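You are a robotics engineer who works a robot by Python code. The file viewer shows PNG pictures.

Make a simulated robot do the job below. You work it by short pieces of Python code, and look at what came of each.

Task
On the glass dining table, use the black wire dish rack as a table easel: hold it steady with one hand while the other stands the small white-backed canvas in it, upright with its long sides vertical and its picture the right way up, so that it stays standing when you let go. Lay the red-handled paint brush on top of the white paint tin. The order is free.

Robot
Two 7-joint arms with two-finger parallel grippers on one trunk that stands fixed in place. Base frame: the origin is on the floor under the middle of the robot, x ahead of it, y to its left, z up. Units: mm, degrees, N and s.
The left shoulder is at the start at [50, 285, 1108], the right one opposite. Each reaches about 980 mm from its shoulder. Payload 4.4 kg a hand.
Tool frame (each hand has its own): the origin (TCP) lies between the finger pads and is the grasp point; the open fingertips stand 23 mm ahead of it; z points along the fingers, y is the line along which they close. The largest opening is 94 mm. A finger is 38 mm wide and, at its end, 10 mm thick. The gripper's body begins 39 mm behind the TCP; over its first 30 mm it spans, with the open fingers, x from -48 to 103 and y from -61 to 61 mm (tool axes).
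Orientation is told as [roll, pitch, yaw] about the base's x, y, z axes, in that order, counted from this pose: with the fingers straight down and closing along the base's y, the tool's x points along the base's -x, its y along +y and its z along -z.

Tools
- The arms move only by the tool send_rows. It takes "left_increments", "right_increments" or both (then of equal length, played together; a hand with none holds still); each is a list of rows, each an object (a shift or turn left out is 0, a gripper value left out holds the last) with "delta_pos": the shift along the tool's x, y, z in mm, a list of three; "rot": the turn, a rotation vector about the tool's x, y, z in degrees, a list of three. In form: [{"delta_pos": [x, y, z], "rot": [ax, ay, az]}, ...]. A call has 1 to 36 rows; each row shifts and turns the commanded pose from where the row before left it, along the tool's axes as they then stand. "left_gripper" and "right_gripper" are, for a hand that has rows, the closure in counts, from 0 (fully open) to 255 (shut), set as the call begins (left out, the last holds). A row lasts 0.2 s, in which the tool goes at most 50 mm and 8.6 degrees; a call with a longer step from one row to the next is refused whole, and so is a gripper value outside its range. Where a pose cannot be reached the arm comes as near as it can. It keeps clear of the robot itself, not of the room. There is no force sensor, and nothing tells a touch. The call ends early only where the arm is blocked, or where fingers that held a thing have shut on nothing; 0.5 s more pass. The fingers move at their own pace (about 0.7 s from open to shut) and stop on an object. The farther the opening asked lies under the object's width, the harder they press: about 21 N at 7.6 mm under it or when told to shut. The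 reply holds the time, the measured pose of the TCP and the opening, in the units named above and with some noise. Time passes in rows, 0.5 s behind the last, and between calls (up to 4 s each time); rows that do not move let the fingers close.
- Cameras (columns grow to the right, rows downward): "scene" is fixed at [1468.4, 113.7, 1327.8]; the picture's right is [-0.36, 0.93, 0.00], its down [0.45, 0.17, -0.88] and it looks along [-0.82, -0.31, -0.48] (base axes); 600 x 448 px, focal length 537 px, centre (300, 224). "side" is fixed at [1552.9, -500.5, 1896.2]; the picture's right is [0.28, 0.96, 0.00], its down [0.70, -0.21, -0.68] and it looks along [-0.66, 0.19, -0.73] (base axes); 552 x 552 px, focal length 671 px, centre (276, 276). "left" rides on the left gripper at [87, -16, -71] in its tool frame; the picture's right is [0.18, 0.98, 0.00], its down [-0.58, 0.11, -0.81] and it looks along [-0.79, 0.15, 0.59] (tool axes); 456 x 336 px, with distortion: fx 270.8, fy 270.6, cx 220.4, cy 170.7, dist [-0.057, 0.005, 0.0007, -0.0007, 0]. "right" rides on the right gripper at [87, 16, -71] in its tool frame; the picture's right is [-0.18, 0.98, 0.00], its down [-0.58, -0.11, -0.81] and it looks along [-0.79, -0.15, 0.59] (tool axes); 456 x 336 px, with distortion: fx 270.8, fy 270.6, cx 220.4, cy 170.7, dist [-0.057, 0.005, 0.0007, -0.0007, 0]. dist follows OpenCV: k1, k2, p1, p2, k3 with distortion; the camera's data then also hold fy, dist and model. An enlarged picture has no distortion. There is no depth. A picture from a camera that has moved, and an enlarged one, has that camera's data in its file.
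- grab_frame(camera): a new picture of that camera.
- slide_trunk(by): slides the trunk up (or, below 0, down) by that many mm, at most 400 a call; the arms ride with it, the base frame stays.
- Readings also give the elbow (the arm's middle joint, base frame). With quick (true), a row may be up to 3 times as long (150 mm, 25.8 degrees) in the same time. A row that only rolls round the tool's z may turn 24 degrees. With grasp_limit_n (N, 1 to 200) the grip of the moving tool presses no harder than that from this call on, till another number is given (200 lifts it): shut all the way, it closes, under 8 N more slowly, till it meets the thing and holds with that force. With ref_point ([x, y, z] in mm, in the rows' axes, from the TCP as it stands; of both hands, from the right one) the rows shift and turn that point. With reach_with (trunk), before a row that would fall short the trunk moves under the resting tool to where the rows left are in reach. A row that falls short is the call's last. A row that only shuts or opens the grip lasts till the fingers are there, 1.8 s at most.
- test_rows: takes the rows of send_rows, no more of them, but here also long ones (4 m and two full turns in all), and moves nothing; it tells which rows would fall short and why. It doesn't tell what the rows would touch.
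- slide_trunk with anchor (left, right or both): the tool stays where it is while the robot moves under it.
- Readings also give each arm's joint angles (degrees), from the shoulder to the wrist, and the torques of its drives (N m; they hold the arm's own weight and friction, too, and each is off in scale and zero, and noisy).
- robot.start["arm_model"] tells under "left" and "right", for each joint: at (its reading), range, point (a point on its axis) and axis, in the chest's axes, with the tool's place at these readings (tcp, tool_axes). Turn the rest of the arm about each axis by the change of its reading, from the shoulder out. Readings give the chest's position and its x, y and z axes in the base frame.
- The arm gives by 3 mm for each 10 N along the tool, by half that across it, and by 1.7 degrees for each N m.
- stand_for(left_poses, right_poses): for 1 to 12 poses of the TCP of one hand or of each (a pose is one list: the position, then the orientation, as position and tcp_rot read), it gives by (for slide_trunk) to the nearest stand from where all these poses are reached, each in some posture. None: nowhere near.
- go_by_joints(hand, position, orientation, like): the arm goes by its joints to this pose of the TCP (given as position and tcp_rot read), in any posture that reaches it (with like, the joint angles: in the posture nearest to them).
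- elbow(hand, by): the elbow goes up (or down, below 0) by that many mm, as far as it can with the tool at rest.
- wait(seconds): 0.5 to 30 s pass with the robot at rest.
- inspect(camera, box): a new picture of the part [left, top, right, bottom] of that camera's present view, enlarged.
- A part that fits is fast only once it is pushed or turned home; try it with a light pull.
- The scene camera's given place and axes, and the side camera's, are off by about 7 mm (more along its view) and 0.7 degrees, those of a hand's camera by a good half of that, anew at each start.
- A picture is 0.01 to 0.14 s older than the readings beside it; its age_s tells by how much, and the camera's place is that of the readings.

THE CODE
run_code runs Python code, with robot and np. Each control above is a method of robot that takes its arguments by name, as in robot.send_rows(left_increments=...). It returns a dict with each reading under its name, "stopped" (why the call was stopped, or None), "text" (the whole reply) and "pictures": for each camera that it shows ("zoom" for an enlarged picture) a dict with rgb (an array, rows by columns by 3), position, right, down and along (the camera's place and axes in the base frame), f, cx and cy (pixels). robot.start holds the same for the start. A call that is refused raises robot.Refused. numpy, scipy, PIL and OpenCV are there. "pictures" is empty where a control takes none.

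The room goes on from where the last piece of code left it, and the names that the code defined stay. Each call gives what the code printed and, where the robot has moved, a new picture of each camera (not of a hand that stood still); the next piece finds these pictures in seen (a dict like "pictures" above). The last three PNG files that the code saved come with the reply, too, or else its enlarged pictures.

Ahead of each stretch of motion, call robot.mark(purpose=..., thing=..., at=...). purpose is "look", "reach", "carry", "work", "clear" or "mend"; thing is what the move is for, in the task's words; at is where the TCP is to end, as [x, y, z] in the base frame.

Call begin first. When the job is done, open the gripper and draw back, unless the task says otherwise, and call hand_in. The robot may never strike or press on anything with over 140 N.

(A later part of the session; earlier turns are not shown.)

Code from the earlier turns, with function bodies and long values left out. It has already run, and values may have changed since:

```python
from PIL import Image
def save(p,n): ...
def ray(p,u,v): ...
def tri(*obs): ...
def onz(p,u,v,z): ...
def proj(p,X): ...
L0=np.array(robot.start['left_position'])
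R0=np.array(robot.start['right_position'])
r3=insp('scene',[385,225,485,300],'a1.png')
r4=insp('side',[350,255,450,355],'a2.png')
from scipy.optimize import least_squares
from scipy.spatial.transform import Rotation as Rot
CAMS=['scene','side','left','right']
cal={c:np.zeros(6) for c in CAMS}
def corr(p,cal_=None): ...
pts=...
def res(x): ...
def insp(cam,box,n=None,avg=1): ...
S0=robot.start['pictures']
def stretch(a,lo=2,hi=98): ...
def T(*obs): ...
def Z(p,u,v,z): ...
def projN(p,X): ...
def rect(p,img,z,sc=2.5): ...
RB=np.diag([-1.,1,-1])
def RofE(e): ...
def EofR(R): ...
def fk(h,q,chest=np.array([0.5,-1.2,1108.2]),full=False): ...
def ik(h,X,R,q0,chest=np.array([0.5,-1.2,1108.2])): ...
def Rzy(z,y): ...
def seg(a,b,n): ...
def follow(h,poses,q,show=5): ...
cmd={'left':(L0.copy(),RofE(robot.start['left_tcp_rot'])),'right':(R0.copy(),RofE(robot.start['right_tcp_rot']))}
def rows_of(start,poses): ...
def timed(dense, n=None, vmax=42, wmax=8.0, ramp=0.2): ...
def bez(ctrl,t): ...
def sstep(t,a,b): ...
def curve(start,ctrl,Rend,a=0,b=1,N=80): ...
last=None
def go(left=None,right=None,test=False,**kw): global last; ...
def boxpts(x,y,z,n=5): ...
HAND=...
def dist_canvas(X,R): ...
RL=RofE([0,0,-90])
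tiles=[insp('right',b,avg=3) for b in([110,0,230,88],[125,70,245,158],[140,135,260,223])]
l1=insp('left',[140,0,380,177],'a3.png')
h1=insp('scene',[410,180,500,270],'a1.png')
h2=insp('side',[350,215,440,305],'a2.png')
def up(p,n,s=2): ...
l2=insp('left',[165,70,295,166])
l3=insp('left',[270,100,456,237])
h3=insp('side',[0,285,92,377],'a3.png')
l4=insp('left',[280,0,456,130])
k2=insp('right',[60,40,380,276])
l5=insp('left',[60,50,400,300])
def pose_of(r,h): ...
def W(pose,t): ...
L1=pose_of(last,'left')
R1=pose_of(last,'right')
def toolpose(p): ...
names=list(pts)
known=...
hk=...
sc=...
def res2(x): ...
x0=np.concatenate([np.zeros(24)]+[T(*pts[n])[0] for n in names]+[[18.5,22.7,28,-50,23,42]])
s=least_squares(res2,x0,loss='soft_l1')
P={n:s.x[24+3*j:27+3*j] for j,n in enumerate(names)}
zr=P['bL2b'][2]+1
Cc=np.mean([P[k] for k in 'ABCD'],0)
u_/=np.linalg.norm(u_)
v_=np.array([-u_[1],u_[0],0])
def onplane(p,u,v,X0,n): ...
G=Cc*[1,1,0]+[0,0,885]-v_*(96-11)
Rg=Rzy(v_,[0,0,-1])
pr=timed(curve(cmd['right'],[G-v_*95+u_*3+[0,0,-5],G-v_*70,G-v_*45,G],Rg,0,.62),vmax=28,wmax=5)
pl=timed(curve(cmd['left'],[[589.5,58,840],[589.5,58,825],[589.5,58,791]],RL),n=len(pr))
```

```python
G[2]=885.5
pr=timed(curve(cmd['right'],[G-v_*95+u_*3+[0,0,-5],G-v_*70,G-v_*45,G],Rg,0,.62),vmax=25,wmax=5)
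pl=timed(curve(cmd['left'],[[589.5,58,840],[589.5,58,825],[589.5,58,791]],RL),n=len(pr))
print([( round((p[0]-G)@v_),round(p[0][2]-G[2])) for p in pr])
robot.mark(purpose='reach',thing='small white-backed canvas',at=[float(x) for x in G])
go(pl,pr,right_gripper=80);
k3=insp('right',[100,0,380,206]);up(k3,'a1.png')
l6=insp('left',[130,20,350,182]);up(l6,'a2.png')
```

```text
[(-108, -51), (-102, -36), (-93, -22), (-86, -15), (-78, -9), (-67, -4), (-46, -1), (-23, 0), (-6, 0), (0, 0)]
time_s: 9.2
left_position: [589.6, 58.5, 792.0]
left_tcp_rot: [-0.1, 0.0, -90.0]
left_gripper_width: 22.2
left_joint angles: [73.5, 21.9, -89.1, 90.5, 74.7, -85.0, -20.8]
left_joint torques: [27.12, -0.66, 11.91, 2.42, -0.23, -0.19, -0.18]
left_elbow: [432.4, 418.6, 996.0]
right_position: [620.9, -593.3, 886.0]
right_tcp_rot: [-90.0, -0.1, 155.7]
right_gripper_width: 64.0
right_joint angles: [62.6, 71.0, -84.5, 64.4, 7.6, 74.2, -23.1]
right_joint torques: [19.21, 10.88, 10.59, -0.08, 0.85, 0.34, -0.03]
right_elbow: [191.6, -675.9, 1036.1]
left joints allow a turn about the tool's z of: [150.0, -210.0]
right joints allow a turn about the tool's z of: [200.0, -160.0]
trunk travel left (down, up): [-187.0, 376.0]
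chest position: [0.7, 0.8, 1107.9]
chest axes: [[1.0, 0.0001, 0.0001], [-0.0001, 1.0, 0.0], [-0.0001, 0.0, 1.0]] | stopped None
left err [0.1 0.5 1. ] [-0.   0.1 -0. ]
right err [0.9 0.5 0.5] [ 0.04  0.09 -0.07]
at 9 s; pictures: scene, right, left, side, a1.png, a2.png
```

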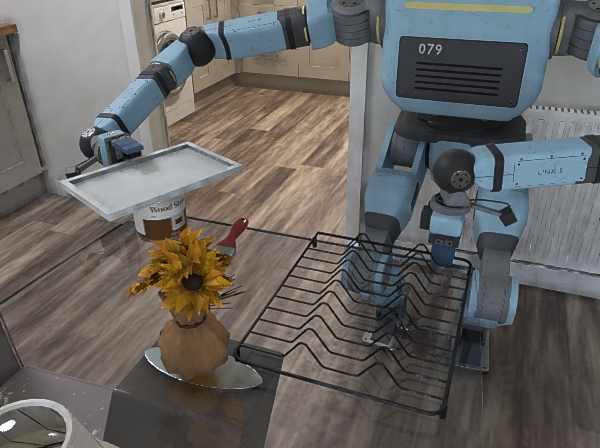

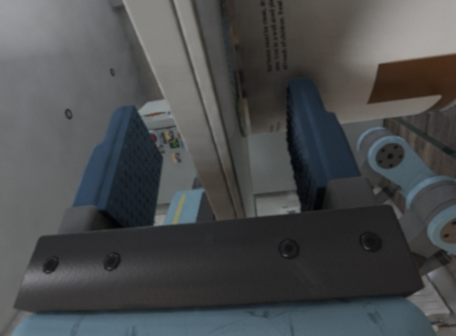

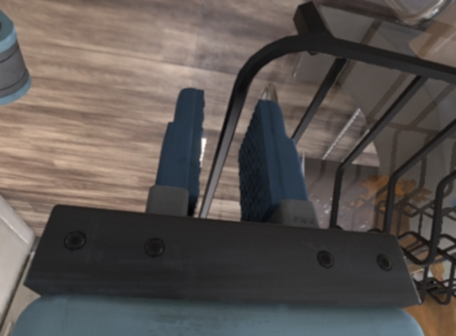

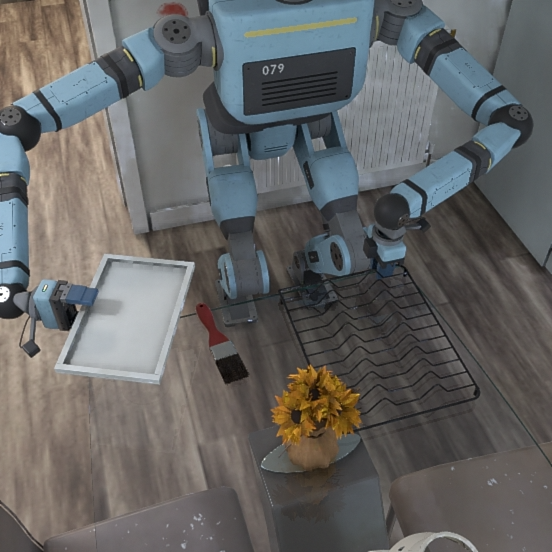

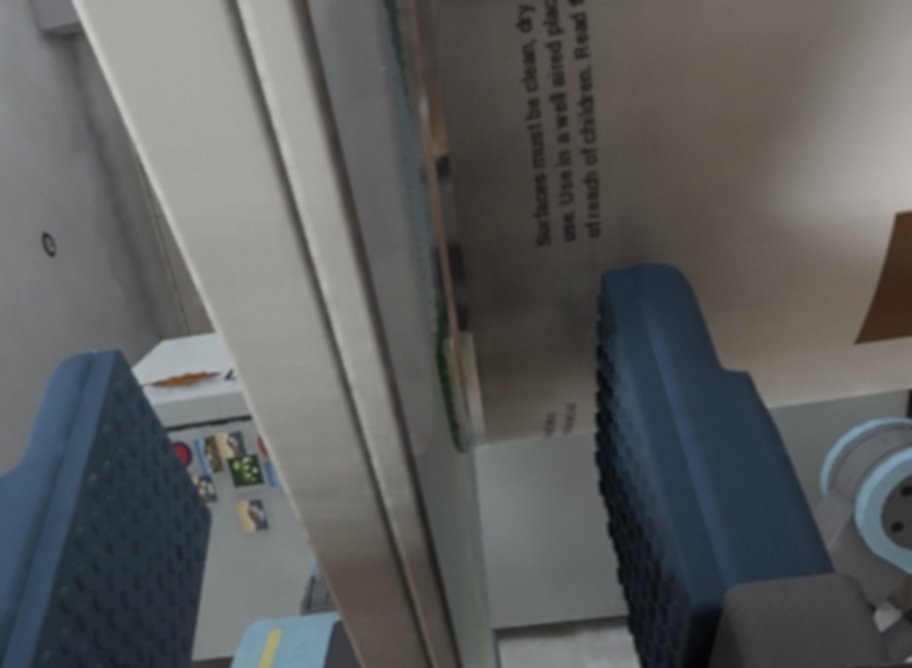

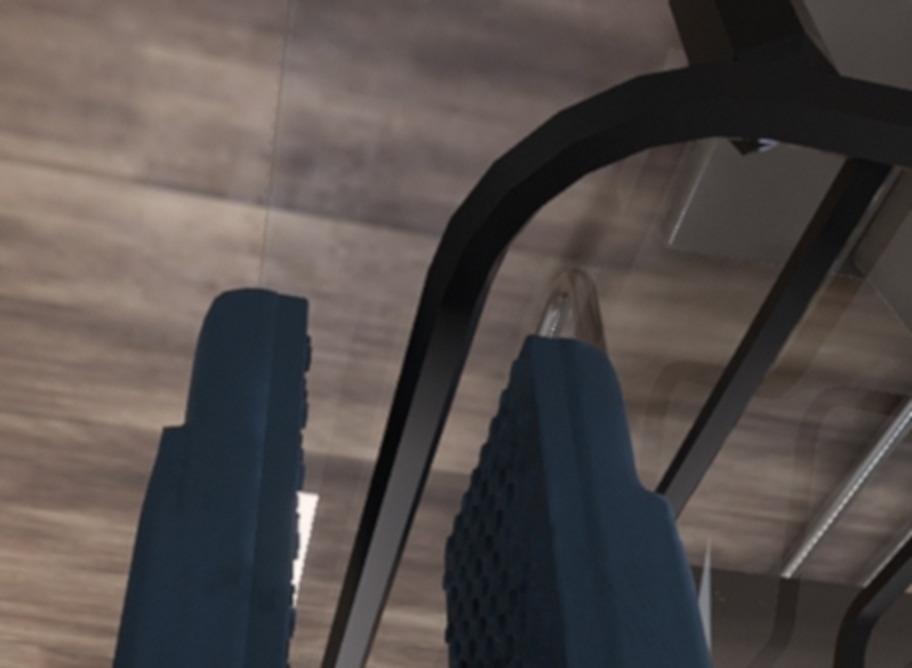

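```python
go([cmd['left']],[cmd['right']],left_gripper=255,right_gripper=255);
k4=insp('right',[100,0,380,206]);up(k4,'a1.png')
```

```text
time_s: 9.9
left_position: [589.5, 58.6, 791.9]
left_tcp_rot: [-0.1, 0.0, -90.0]
left_gripper_width: 5.6
left_joint angles: [73.5, 21.9, -89.1, 90.6, 74.7, -85.0, -20.7]
left_joint torques: [28.07, -1.44, 11.41, 2.67, -0.22, -0.18, -0.23]
left_elbow: [432.4, 418.6, 996.0]
right_position: [619.0, -594.8, 886.0]
right_tcp_rot: [-89.8, -0.2, 155.6]
right_gripper_width: 11.2
right_joint angles: [62.5, 71.0, -84.5, 64.5, 7.5, 74.1, -23.1]
right_joint torques: [21.19, 10.86, 11.06, 0.32, 1.03, 0.38, 0.01]
right_elbow: [191.6, -675.9, 1036.1]
left joints allow a turn about the tool's z of: [150.0, -210.0]
right joints allow a turn about the tool's z of: [200.0, -160.0]
trunk travel left (down, up): [-187.0, 376.0]
chest position: [0.8, 0.7, 1107.8]
chest axes: [[1.0, 0.0, -0.0002], [0.0, 1.0, 0.0002], [0.0002, -0.0002, 1.0]] | stopped None
left err [0.  0.6 0.9] [-0.   0.1 -0. ]
right err [-1.  -1.   0.5] [-0.1   0.26 -0.17]
at 10 s; pictures: scene, right, left, side, a1.png
```

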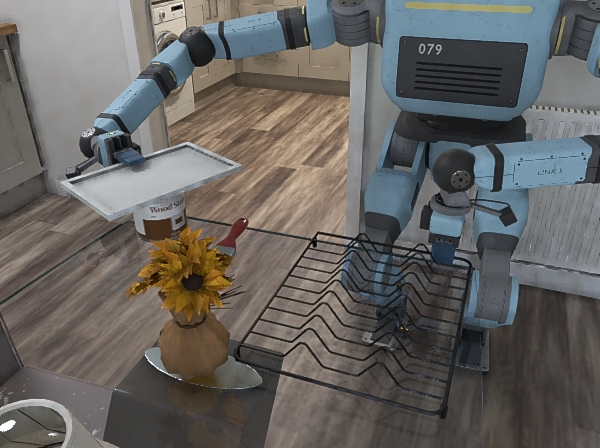

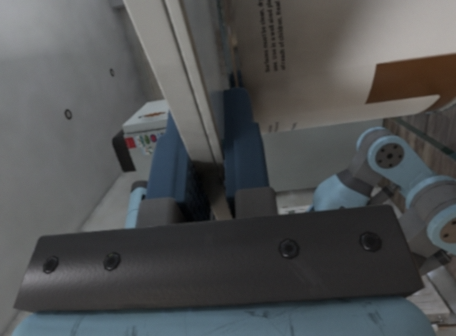

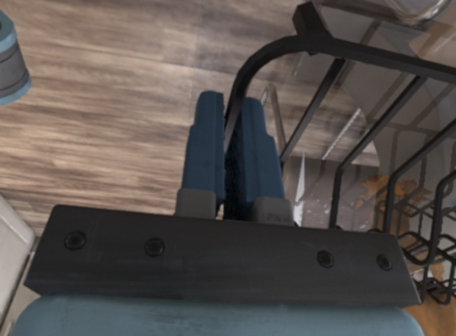

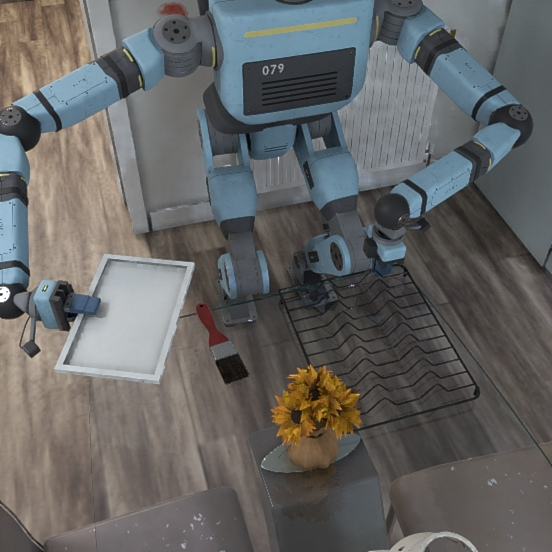

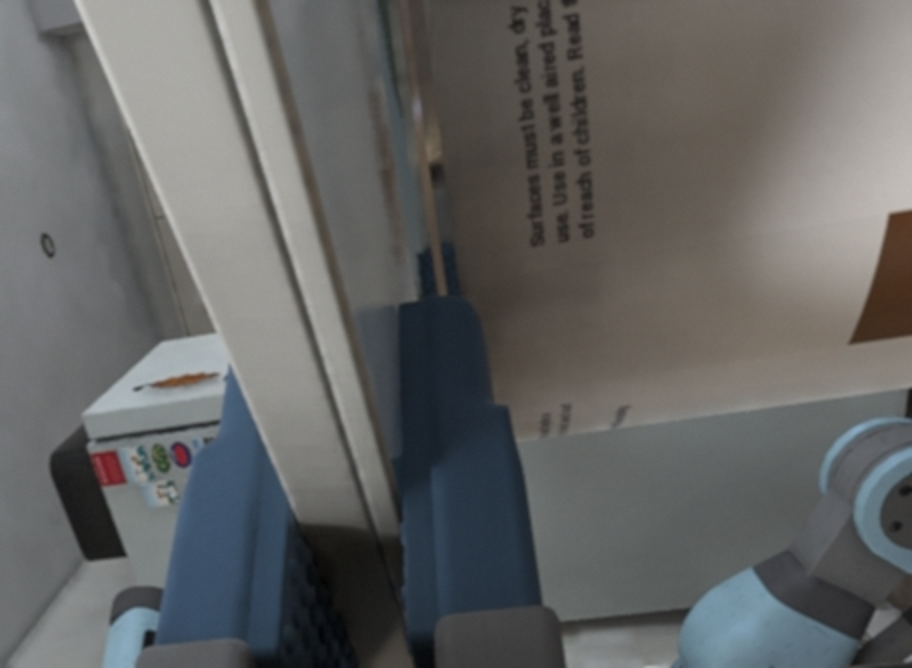

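```python
CAN=boxpts((-148,148),(-7,7),(-11,182),n=13)
def dbox(Wp,lo,hi): return np.linalg.norm(np.maximum(0,np.maximum(np.array(lo)-Wp,Wp-np.array(hi))),axis=1).min()
def dcyl(Wp,c,r,z1): return np.hypot(np.maximum(0,np.hypot(Wp[:,0]-c[0],Wp[:,1]-c[1])-r),np.maximum(0,Wp[:,2]-z1)).min()
def clear(X,R,pts_):
    Wp=pts_@R.T+X
    return [round(a) for a in(dcyl(Wp,Cc,53,878),dbox(Wp,[585,-192,757],[970,112,820]),dbox(Wp,[525,5,770],[655,200,1020]),dcyl(Wp,[1020,-250],95,1020))]
Rup=Rzy([0,1,0],[1,0,0]);Xup=np.array([761.5,-121,995])
pr=timed(curve(cmd['right'],[G+[0,0,90],G+[20,30,135],[760,-330,1020],[761.5,-170,1020],Xup],Rup,0.12,.85),vmax=38,wmax=6.5,ramp=.22)
print(len(pr))
for p in pr: print(p[0].round(),clear(*p,CAN),clear(*p,HAND[250:]))
go(None,pr,test=True);
```

```text
24
[ 620. -594.  889.] [4, 187, 372, 210] [71, 418, 614, 432]
[ 620. -593.  900.] [15, 191, 372, 210] [71, 417, 613, 431]
[ 622. -591.  917.] [32, 196, 370, 207] [68, 416, 611, 429]
[ 626. -583.  941.] [55, 201, 362, 198] [59, 411, 603, 420]
[ 635. -566.  963.] [75, 196, 345, 177] [43, 398, 586, 396]
[ 645. -546.  977.] [81, 183, 327, 155] [34, 383, 566, 369]
[ 654. -526.  986.] [81, 169, 309, 136] [29, 367, 547, 343]
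[ 663. -506.  993.] [75, 153, 291, 124] [31, 351, 528, 317]
[ 671. -485.  998.] [70, 137, 274, 120] [32, 335, 508, 292]
[ 680. -464. 1002.] [66, 121, 255, 124] [32, 318, 488, 267]
[ 689. -442. 1006.] [65, 106, 237, 132] [32, 300, 468, 242]
[ 697. -419. 1008.] [70, 92, 217, 142] [33, 282, 447, 220]
[ 706. -395. 1011.] [82, 82, 197, 153] [35, 263, 425, 200]
[ 714. -370. 1012.] [101, 72, 175, 164] [41, 243, 402, 182]
[ 723. -343. 1014.] [124, 64, 154, 170] [53, 224, 377, 165]
[ 731. -313. 1014.] [151, 57, 133, 174] [62, 204, 350, 148]
[ 740. -280. 1014.] [184, 51, 114, 174] [71, 184, 320, 130]
[ 748. -244. 1013.] [221, 46, 100, 169] [77, 165, 287, 115]
[ 754. -207. 1011.] [259, 43, 95, 166] [86, 150, 253, 106]
[ 759. -176. 1008.] [290, 40, 97, 167] [103, 140, 223, 102]
[ 761. -151. 1004.] [314, 36, 99, 172] [119, 134, 200, 100]
[ 761. -134. 1000.] [331, 32, 99, 178] [131, 130, 183, 99]
[ 761. -124.  997.] [341, 29, 99, 181] [138, 127, 173, 99]
[ 762. -121.  995.] [344, 27, 100, 183] [140, 125, 170, 99]
every row is in reach
at 10 s; pictures: scene, side
```

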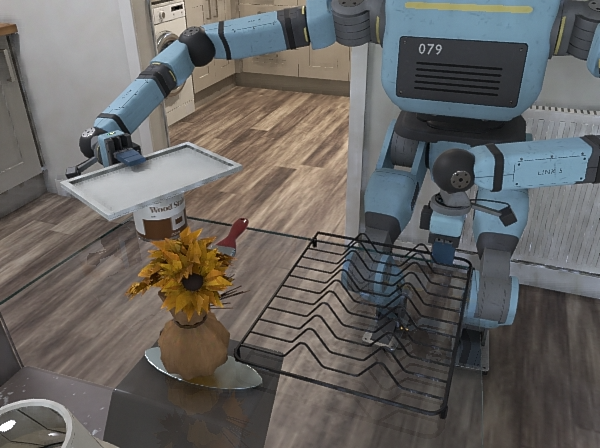

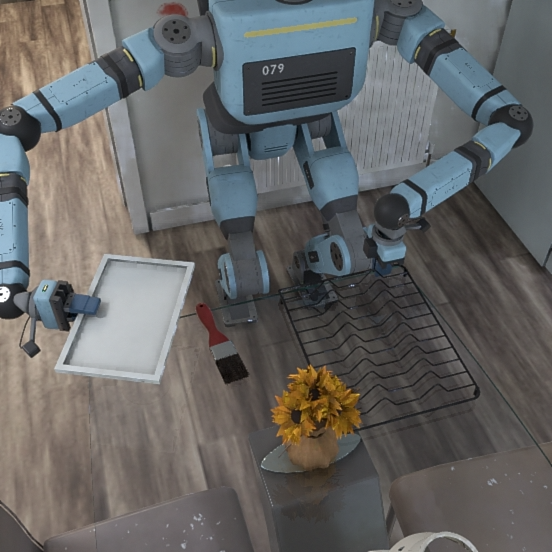

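```python
Xup=np.array([761.5,-121,1003])
pr=timed(curve(cmd['right'],[G+[0,0,95],G+[20,30,140],[760,-330,1028],[761.5,-170,1026],Xup],Rup,0.12,.85),vmax=38,wmax=6.5,ramp=.22)
robot.mark(purpose='carry',thing='small white-backed canvas',at=[float(x) for x in Xup])
go(None,pr);
c1=insp('scene',[270,70,470,330],'a1.png')
c2=insp('side',[290,190,470,370],'a2.png')
```

```text
time_s: 15.1
left_position: [589.7, 58.6, 791.9]
left_tcp_rot: [-0.2, 0.0, -90.0]
left_gripper_width: 5.6
left_joint angles: [73.5, 21.9, -89.1, 90.5, 74.7, -85.0, -20.8]
left_joint torques: [27.33, -2.18, 11.66, 1.82, -0.17, -0.32, -0.13]
left_elbow: [432.4, 418.6, 996.0]
right_position: [760.7, -120.6, 1004.9]
right_tcp_rot: [-119.6, 89.9, 150.3]
right_gripper_width: 11.2
right_joint angles: [73.2, 29.5, -73.2, 63.3, -17.1, 58.5, -89.1]
right_joint torques: [34.71, 1.24, 11.68, 3.42, 1.0, -0.1, -0.02]
right_elbow: [410.2, -476.5, 1004.6]
right joints allow a turn about the tool's z of: [290.0, -100.0]
trunk travel left (down, up): [-187.0, 376.0]
chest position: [0.9, 0.8, 1107.8]
chest axes: [[1.0, 0.0, -0.0002], [0.0, 1.0, 0.0], [0.0002, 0.0, 1.0]] | stopped None
right err [-0.8  0.4  1.9] [ 0.05  0.09 -0.1 ]
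at 15 s; pictures: scene, right, side, a1.png, a2.png
```

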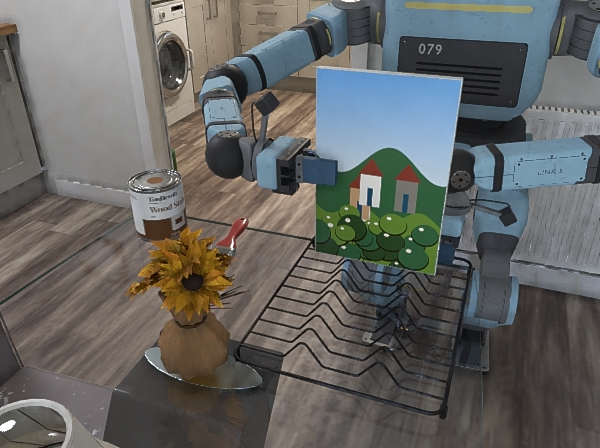

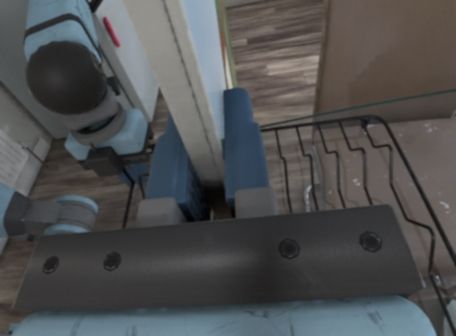

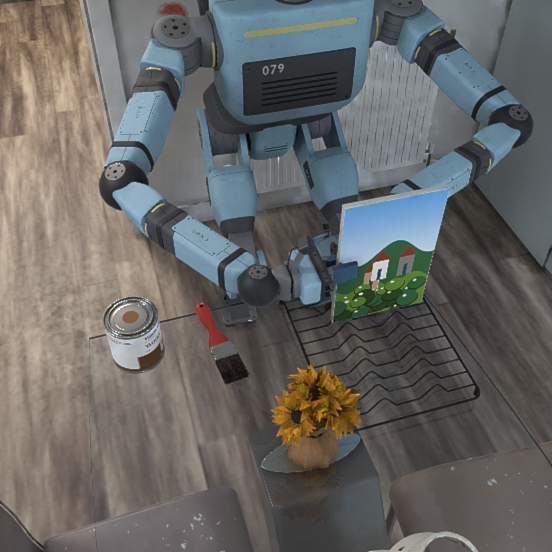

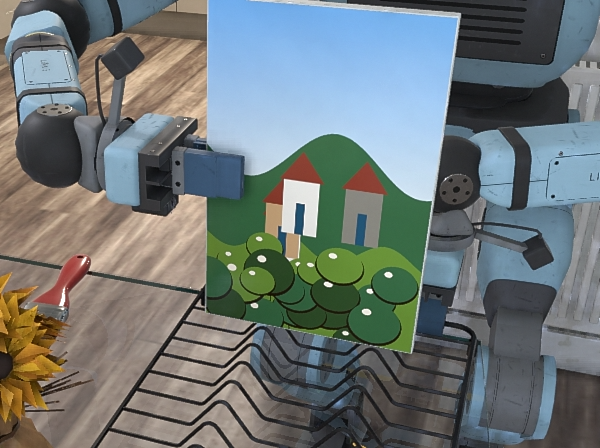

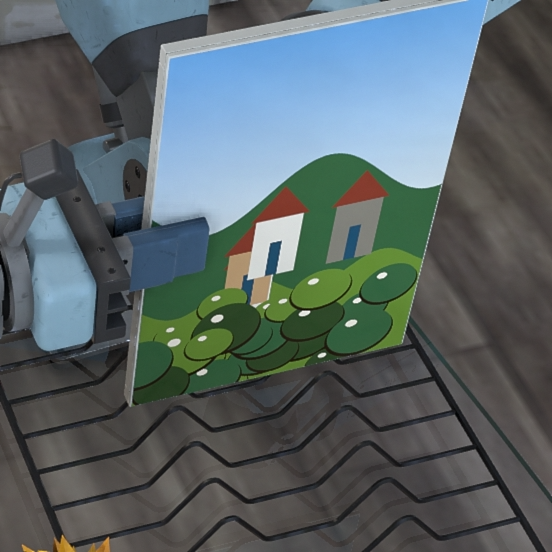

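```python
c3=insp('scene',[300,225,450,337]);up(c3,'a1.png')
c4=insp('side',[320,275,440,395]);up(c4,'a2.png')
l7=insp('left',[300,110,456,225]);up(l7,'a3.png')
```

```text
at 15 s; pictures: a1.png, a2.png, a3.png
```

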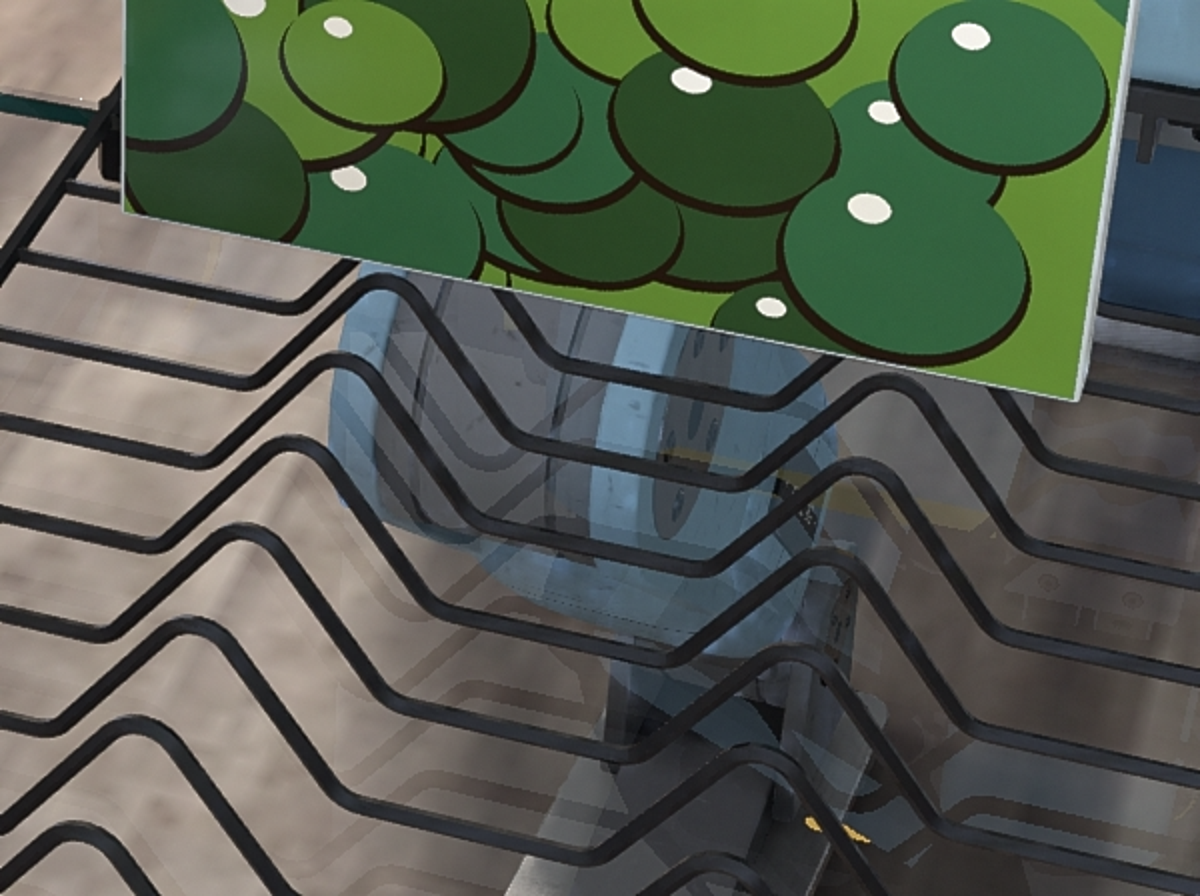

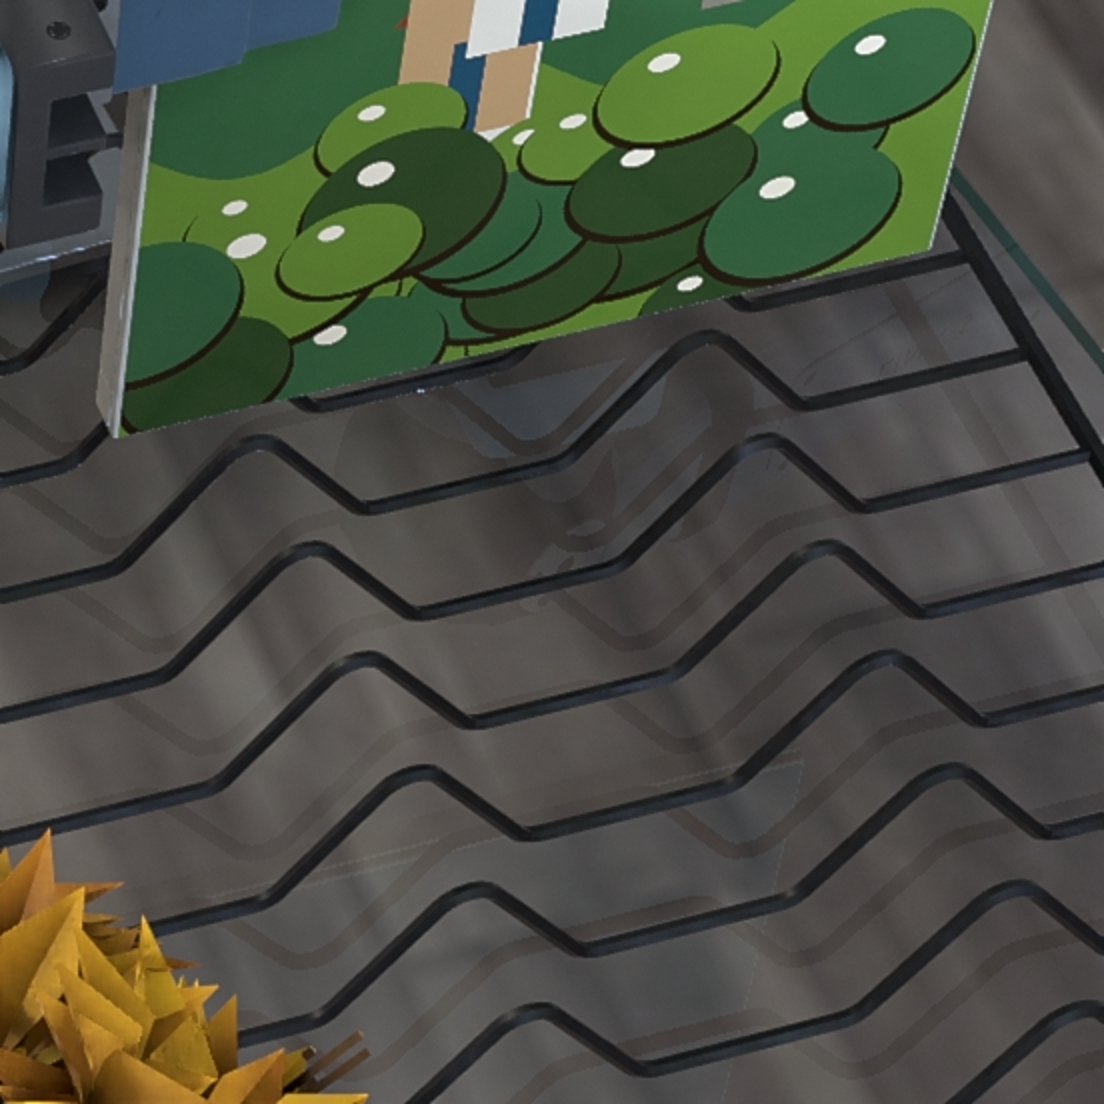

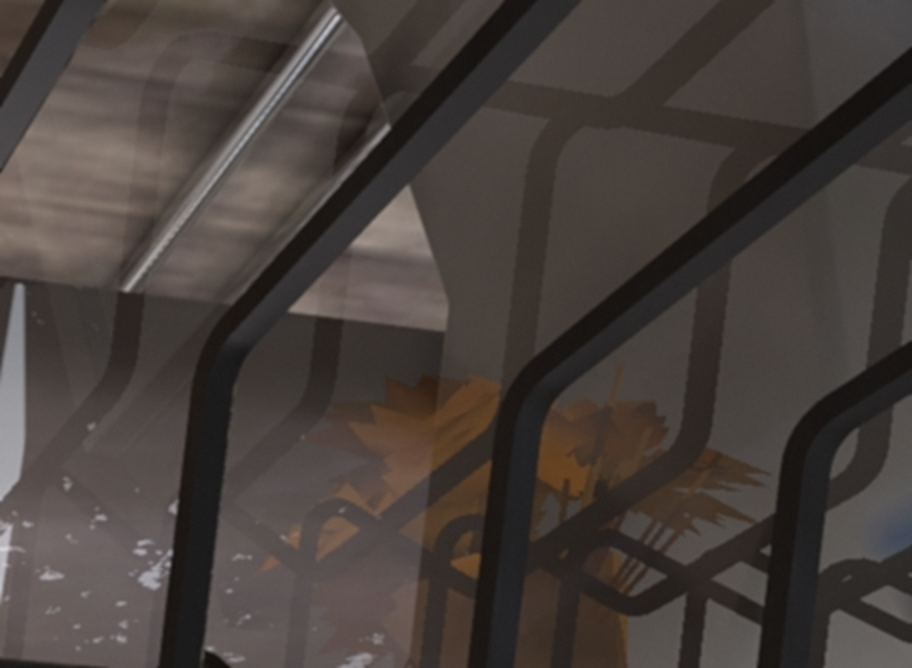

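```python
c5=insp('scene',[305,30,475,157]);up(c5,'a1.png')
c6=insp('side',[335,150,455,270]);up(c6,'a2.png')
```

```text
at 15 s; pictures: a1.png, a2.png
```

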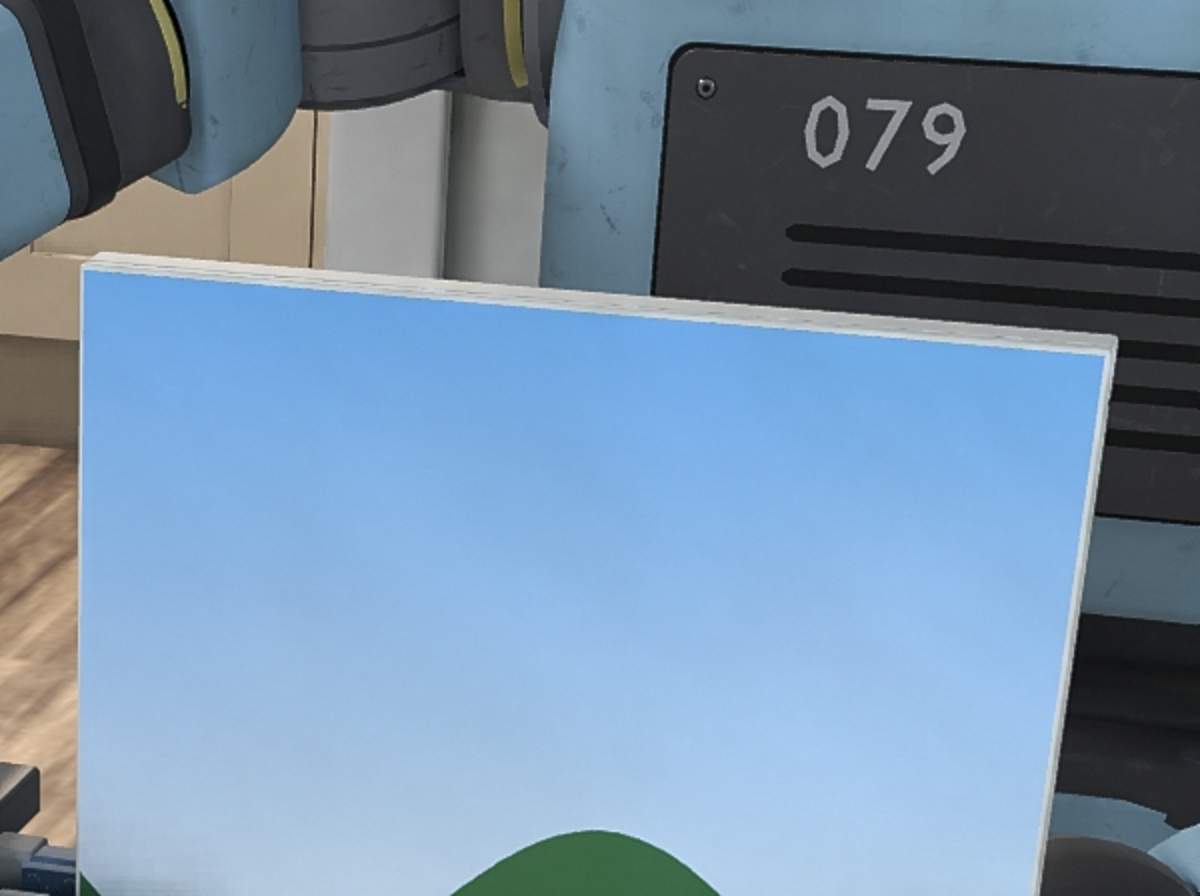

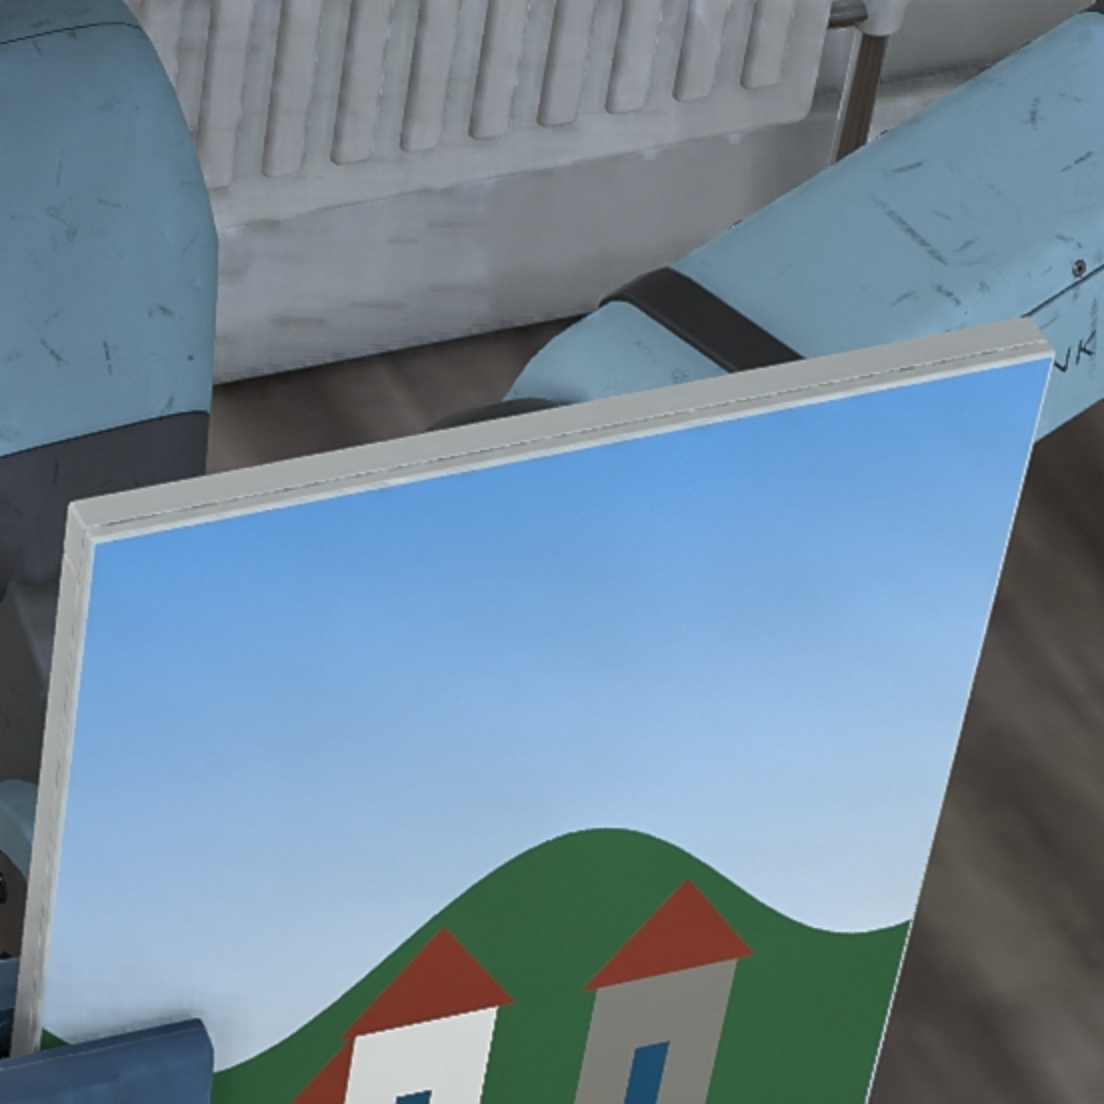

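```python
def T2(*o): return T(*[(p,u/2,v/2) for p,u,v in o])
print('BL',T2((c3,122,212),(c4,118,438)));print('BR',T2((c3,1078,402),(c4,932,250)))
print('TL',T2((c5,84,268),(c6,95,544)));print('TR',T2((c5,1105,356),(c6,1050,358)))
print('TLback',T2((c5,100,252),(c6,69,503)),'TRback',T2((c5,1117,336),(c6,1030,317)))
for a,b in(((348,178),(330,335)),((338,27),(330,233)),((770,307),(690,284)),((869,208),(777,187)),((970,36),(869,44))):print('dot',T2((c3,*a),(c4,*b)))
for a,b in(((340,359),(258,442)),((294,443),(311,548)),((244,531),(367,659)),((191,625),(424,772)),((135,724),(481,889)),((856,465),(712,338)),((824,556),(770,441)),((790,653),(829,547)),((754,753),(890,657))):print('peak',T2((c3,*a),(c4,*b)))
for a,b in(((480,524),(368,508)),((708,570),(563,463)),((438,608),(420,613)),((668,659),(620,565))):print('base',T2((c3,*a),(c4,*b)))
```

```text
BL (array([ 763.8, -133.1,  853.5]), [0.3, 0.3])
BR (array([763.3,  60.6, 852.4]), [0.4, 0.4])
TL (array([ 763. , -131.9, 1150.1]), [0.9, 0.9])
TR (array([ 762. ,   61.1, 1148.6]), [0.9, 0.9])
TLback (array([ 751.5, -132.6, 1150.7]), [0.9, 0.9]) TRback (array([ 751.3,   62. , 1149.8]), [0.7, 0.7])
dot (array([763.3, -85.4, 871.5]), [0.4, 0.4])
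dot (array([762.8, -88.6, 905.4]), [0.4, 0.4])
dot (array([7.635e+02, 6.000e-01, 8.605e+02]), [0.4, 0.4])
dot (array([763. ,  17.5, 886.7]), [0.4, 0.4])
dot (array([762.7,  32.7, 927.2]), [0.4, 0.4])
peak (array([746. , -90.6, 816.2]), [0.2, 0.2])
peak (array([777.8, -90.3, 816.1]), [0.3, 0.3])
peak (array([810.5, -90.2, 816.7]), [0.3, 0.3])
peak (array([842.6, -90. , 817. ]), [0.5, 0.5])
peak (array([874.4, -90. , 817.1]), [0.5, 0.5])
peak (array([748.4,  18.6, 818.1]), [0.5, 0.5])
peak (array([779.9,  18.8, 817.7]), [0.6, 0.6])
peak (array([811.1,  19. , 817. ]), [0.7, 0.7])
peak (array([842.7,  19. , 817.1]), [0.5, 0.5])
base (array([744.1, -59.4, 780. ]), [0.1, 0.1])
base (array([744. , -10.8, 780.1]), [0.6, 0.6])
base (array([776. , -59.5, 780.5]), [0.3, 0.3])
base (array([776.9, -11.1, 781.4]), [0.2, 0.2])
at 15 s; pictures: none, as the robot has not moved
```

```python
off=np.array([3.7,0,1.7])   # commanded minus triangulated
corner_t=np.array([-148.3,-6.1,85])  # middle of the bottom back edge, tool axes
def pose_for(corner,lean,rx=0.35):
    R=Rot.from_euler('y',-lean,degrees=True).as_matrix()@Rot.from_euler('x',rx,degrees=True).as_matrix()@Rup
    return np.array(corner)+off-R@corner_t,R
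c0=cmd['right'][0]+Rup@corner_t-off;print(c0)
dense=[pose_for(bez([c0,[758,-12,838],[758,-9,810],[756,-9,780],[753.8,-9,756.8]],t),5.3*sstep(t,.1,1),.35*sstep(t,0,.5)) for t in np.linspace(0,1,60)]
pr=timed(dense,vmax=13,wmax=3,ramp=.3)
for X,R in pr:
    c=X+R@corner_t-off;print(c.round(1),'back face at peak height',round(c[0]+(816-c[2])*R[0,0]/R[2,0],1))
robot.mark(purpose='carry',thing='small white-backed canvas',at=[float(x) for x in pr[-1][0]])
go(None,pr);
c3=insp('scene',[310,255,460,367]);up(c3,'a1.png')
c4=insp('side',[320,290,440,410]);up(c4,'a2.png')
l7=insp('left',[356,110,456,240]);up(l7,'a3.png')
```

```text
[751.7 -36.  853. ]
[752.1 -34.5 852. ] back face at peak height 752.1
[753.1 -30.4 848.9] back face at peak height 753.1
[754.6 -24.4 842.6] back face at peak height 754.7
[756.  -18.1 832.4] back face at peak height 756.2
[756.7 -13.9 820.6] back face at peak height 756.8
[756.8 -11.4 808.4] back face at peak height 756.5
[756.5 -10.  796.2] back face at peak height 755.4
[755.9  -9.3 784. ] back face at peak height 753.6
[755.1  -9.1 772.4] back face at peak height 751.4
[754.4  -9.  763.8] back face at peak height 749.7
[754.   -9.  758.5] back face at peak height 748.6
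[753.8  -9.  756.8] back face at peak height 748.3
time_s: 17.7
left_position: [589.5, 58.6, 791.9]
left_tcp_rot: [-0.1, 0.0, -90.0]
left_gripper_width: 5.6
left_joint angles: [73.4, 21.9, -89.1, 90.5, 74.7, -85.0, -20.8]
left_joint torques: [27.88, -1.83, 11.94, 2.69, -0.23, -0.31, -0.21]
left_elbow: [432.4, 418.6, 996.0]
right_position: [751.1, -94.2, 909.9]
right_tcp_rot: [92.8, 84.8, 2.8]
right_gripper_width: 11.2
right_joint angles: [65.6, 25.9, -72.5, 60.2, -18.3, 58.3, -101.9]
right_joint torques: [30.47, 1.17, 9.84, 3.58, 0.74, 0.0, -0.17]
right_elbow: [403.0, -453.5, 952.8]
right joints allow a turn about the tool's z of: [310.0, -80.0]
trunk travel left (down, up): [-187.0, 376.0]
chest position: [0.3, 0.9, 1108.1]
chest axes: [[1.0, 0.0, 0.0004], [0.0, 1.0, -0.0001], [-0.0004, 0.0001, 1.0]] | stopped None
right err [1.2 0.7 3.7] [-0.09  0.11 -0.02]
at 18 s; pictures: scene, right, side, a1.png, a2.png, a3.png
```

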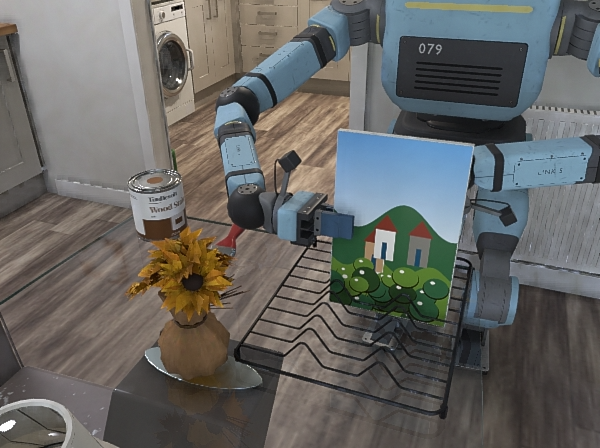

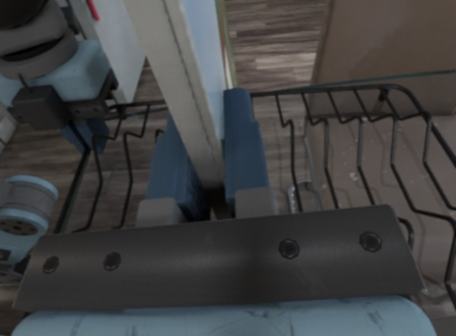

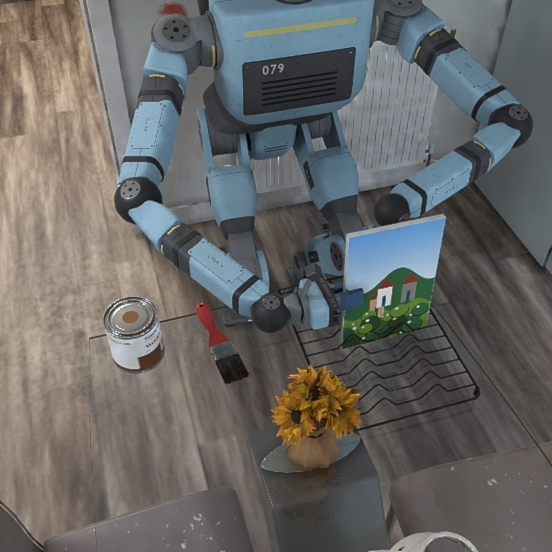

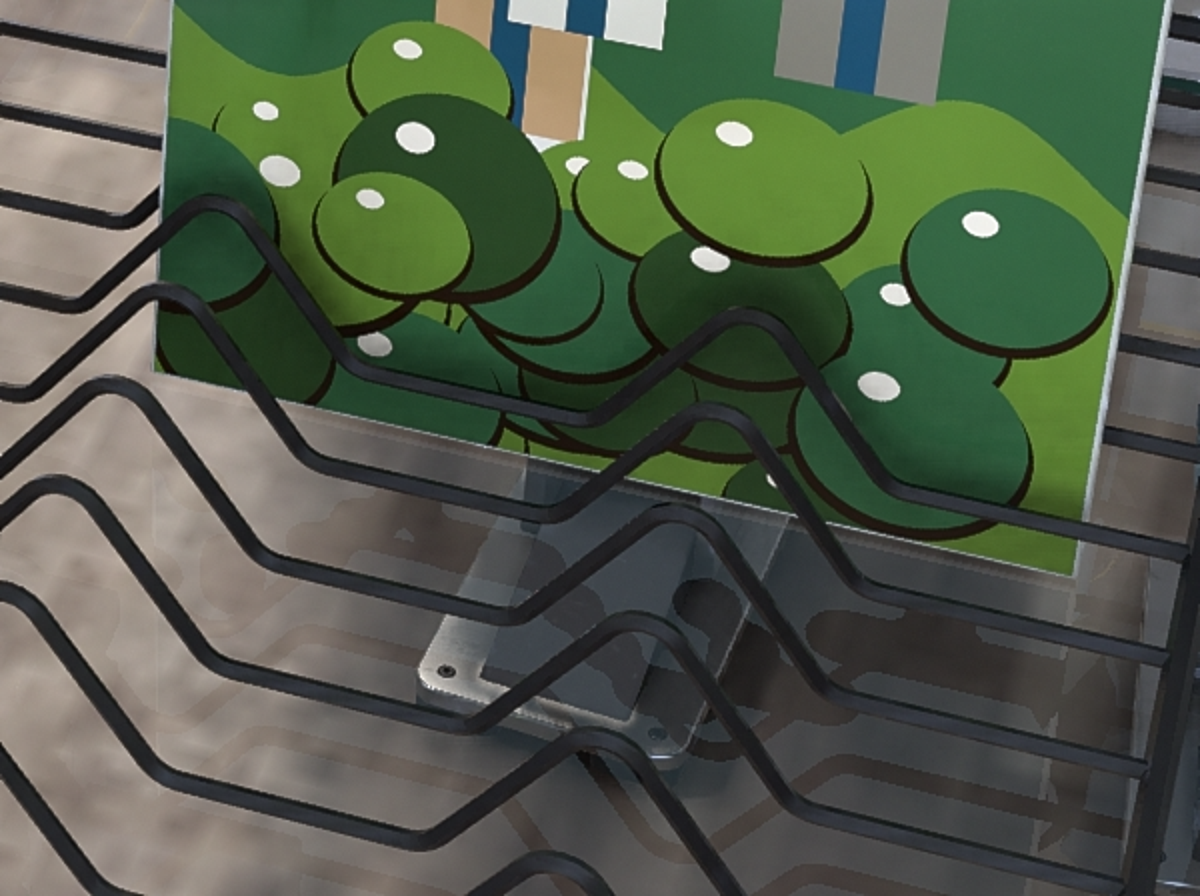

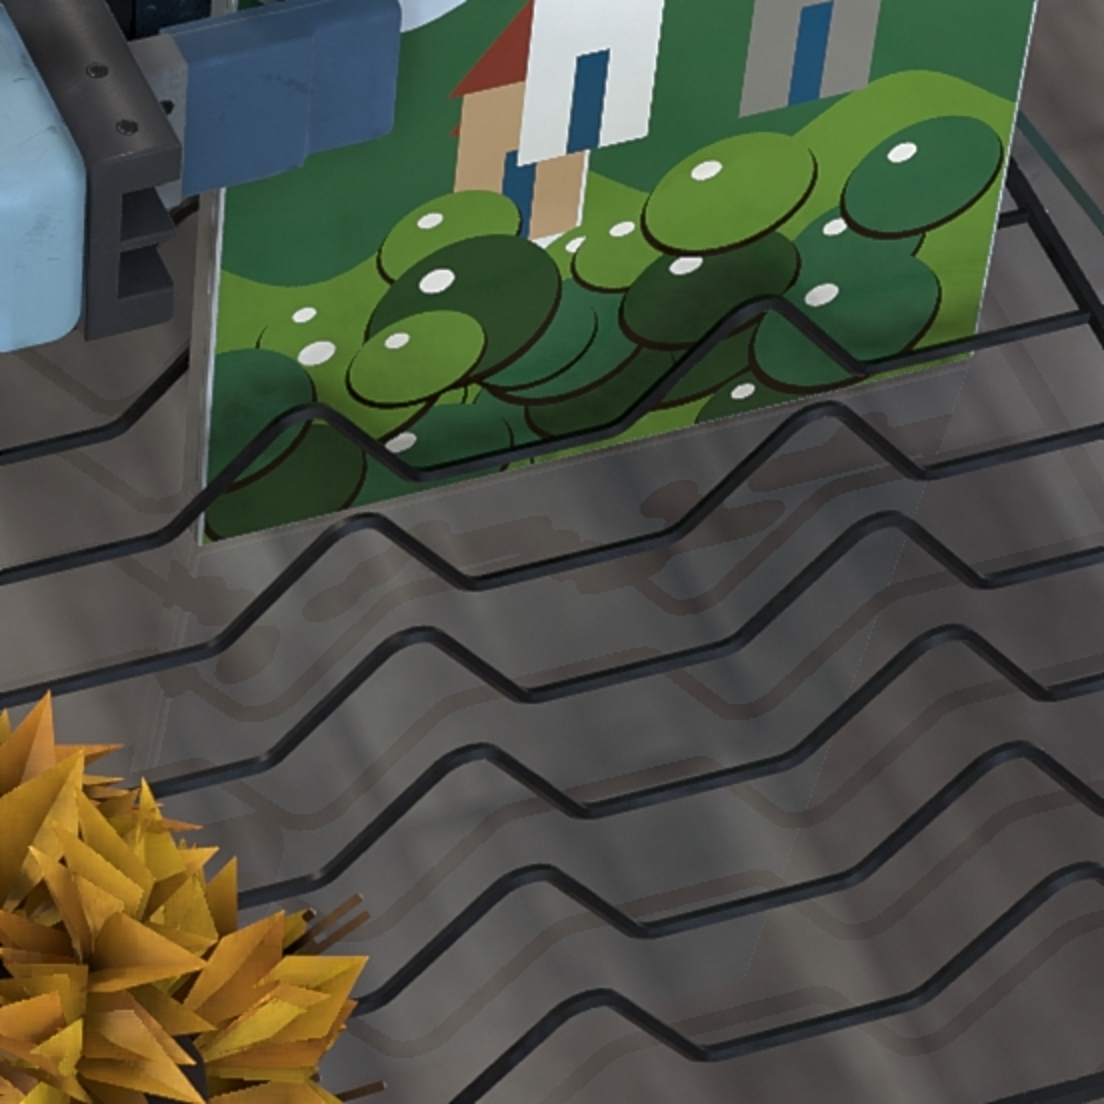

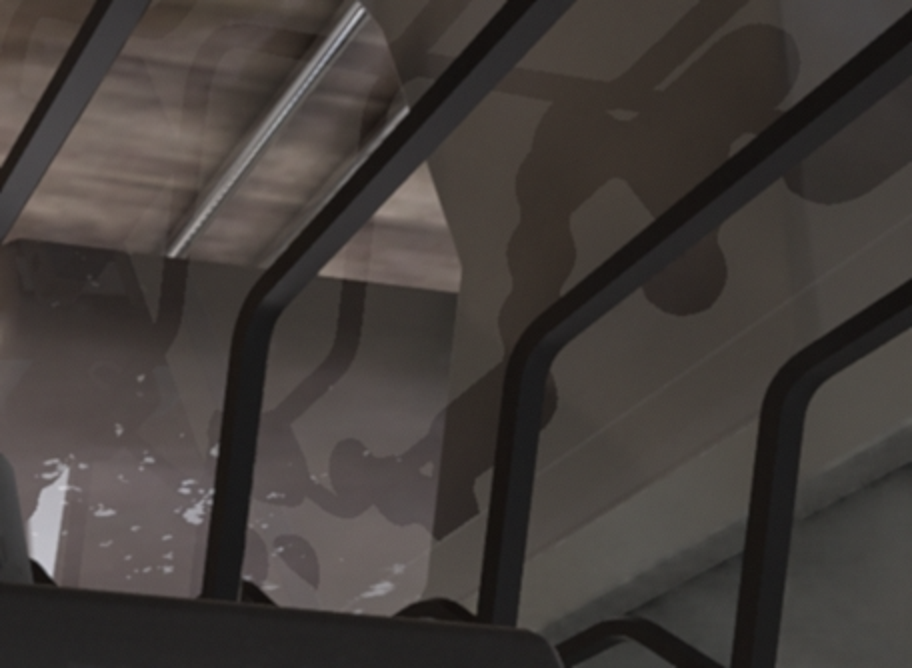

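```python
print('BL',T2((c3,152,370),(c4,201,546)));print('BR',T2((c3,1074,577),(c4,972,355)))
for a,b in(((374,344),(401,442)),((370,199),(397,341)),((879,387),(821,294)),((980,224),(901,152))):print('dot',T2((c3,*a),(c4,*b)))
for a,b in(((217,203),(311,411)),((749,315),(770,304))):print('peak6',T2((c3,*a),(c4,*b)))
print('base6',T2((c3,362,369),(c4,420,475)),T2((c3,900,490),(c4,866,368)),'end6',T2((c3,1186,552),(c4,1088,319)))
print('wire5',Z(c3,1120/2,438/2,781),Z(c4,1015/2,218/2,781),Z(c4,50/2,446/2,780.5),Z(c3,50/2,208/2,780.5))
d1=insp('scene',[400,300,470,352],avg=3);d2=insp('left',[396,160,456,235],avg=3);d3=insp('scene',[315,275,385,327],avg=3)
for d,n in((d1,'a1.png'),(d2,'a2.png'),(d3,'a3.png')):
    Image.fromarray(stretch(d['rgbf'],2,95)).resize((d['rgb'].shape[1]*2,d['rgb'].shape[0]*2),Image.BICUBIC).save(n)
print(d1['f'],d2['f'])
```

```text
BL (array([ 766.6, -107.2,  760.4]), [0.5, 0.5])
BR (array([765.8,  86.1, 760.3]), [0.2, 0.2])
dot (array([764.6, -59.3, 778.6]), [0.3, 0.3])
dot (array([761.3, -62.6, 812.2]), [0.4, 0.4])
dot (array([762.5,  43.5, 793.6]), [0.3, 0.3])
dot (array([758.6,  58.4, 834.3]), [0.4, 0.4])
peak6 (array([777.4, -90. , 815.6]), [0.0, 0.0])
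peak6 (array([779.2,  19.3, 817.2]), [0.1, 0.1])
base6 (array([775.2, -59. , 779.6]), [0.5, 0.5]) (array([775.4,  51.3, 779.5]), [0.5, 0.5]) end6 (array([777.7, 106.2, 781.3]), [0.7, 0.7])
wire5 [745.1  89.9 781. ] [745.4 103.  781. ] [ 744.7 -137.3  780.5] [ 744.3 -138.   780.5]
4605.0 1147.1
at 18 s; pictures: a1.png, a2.png, a3.png
```

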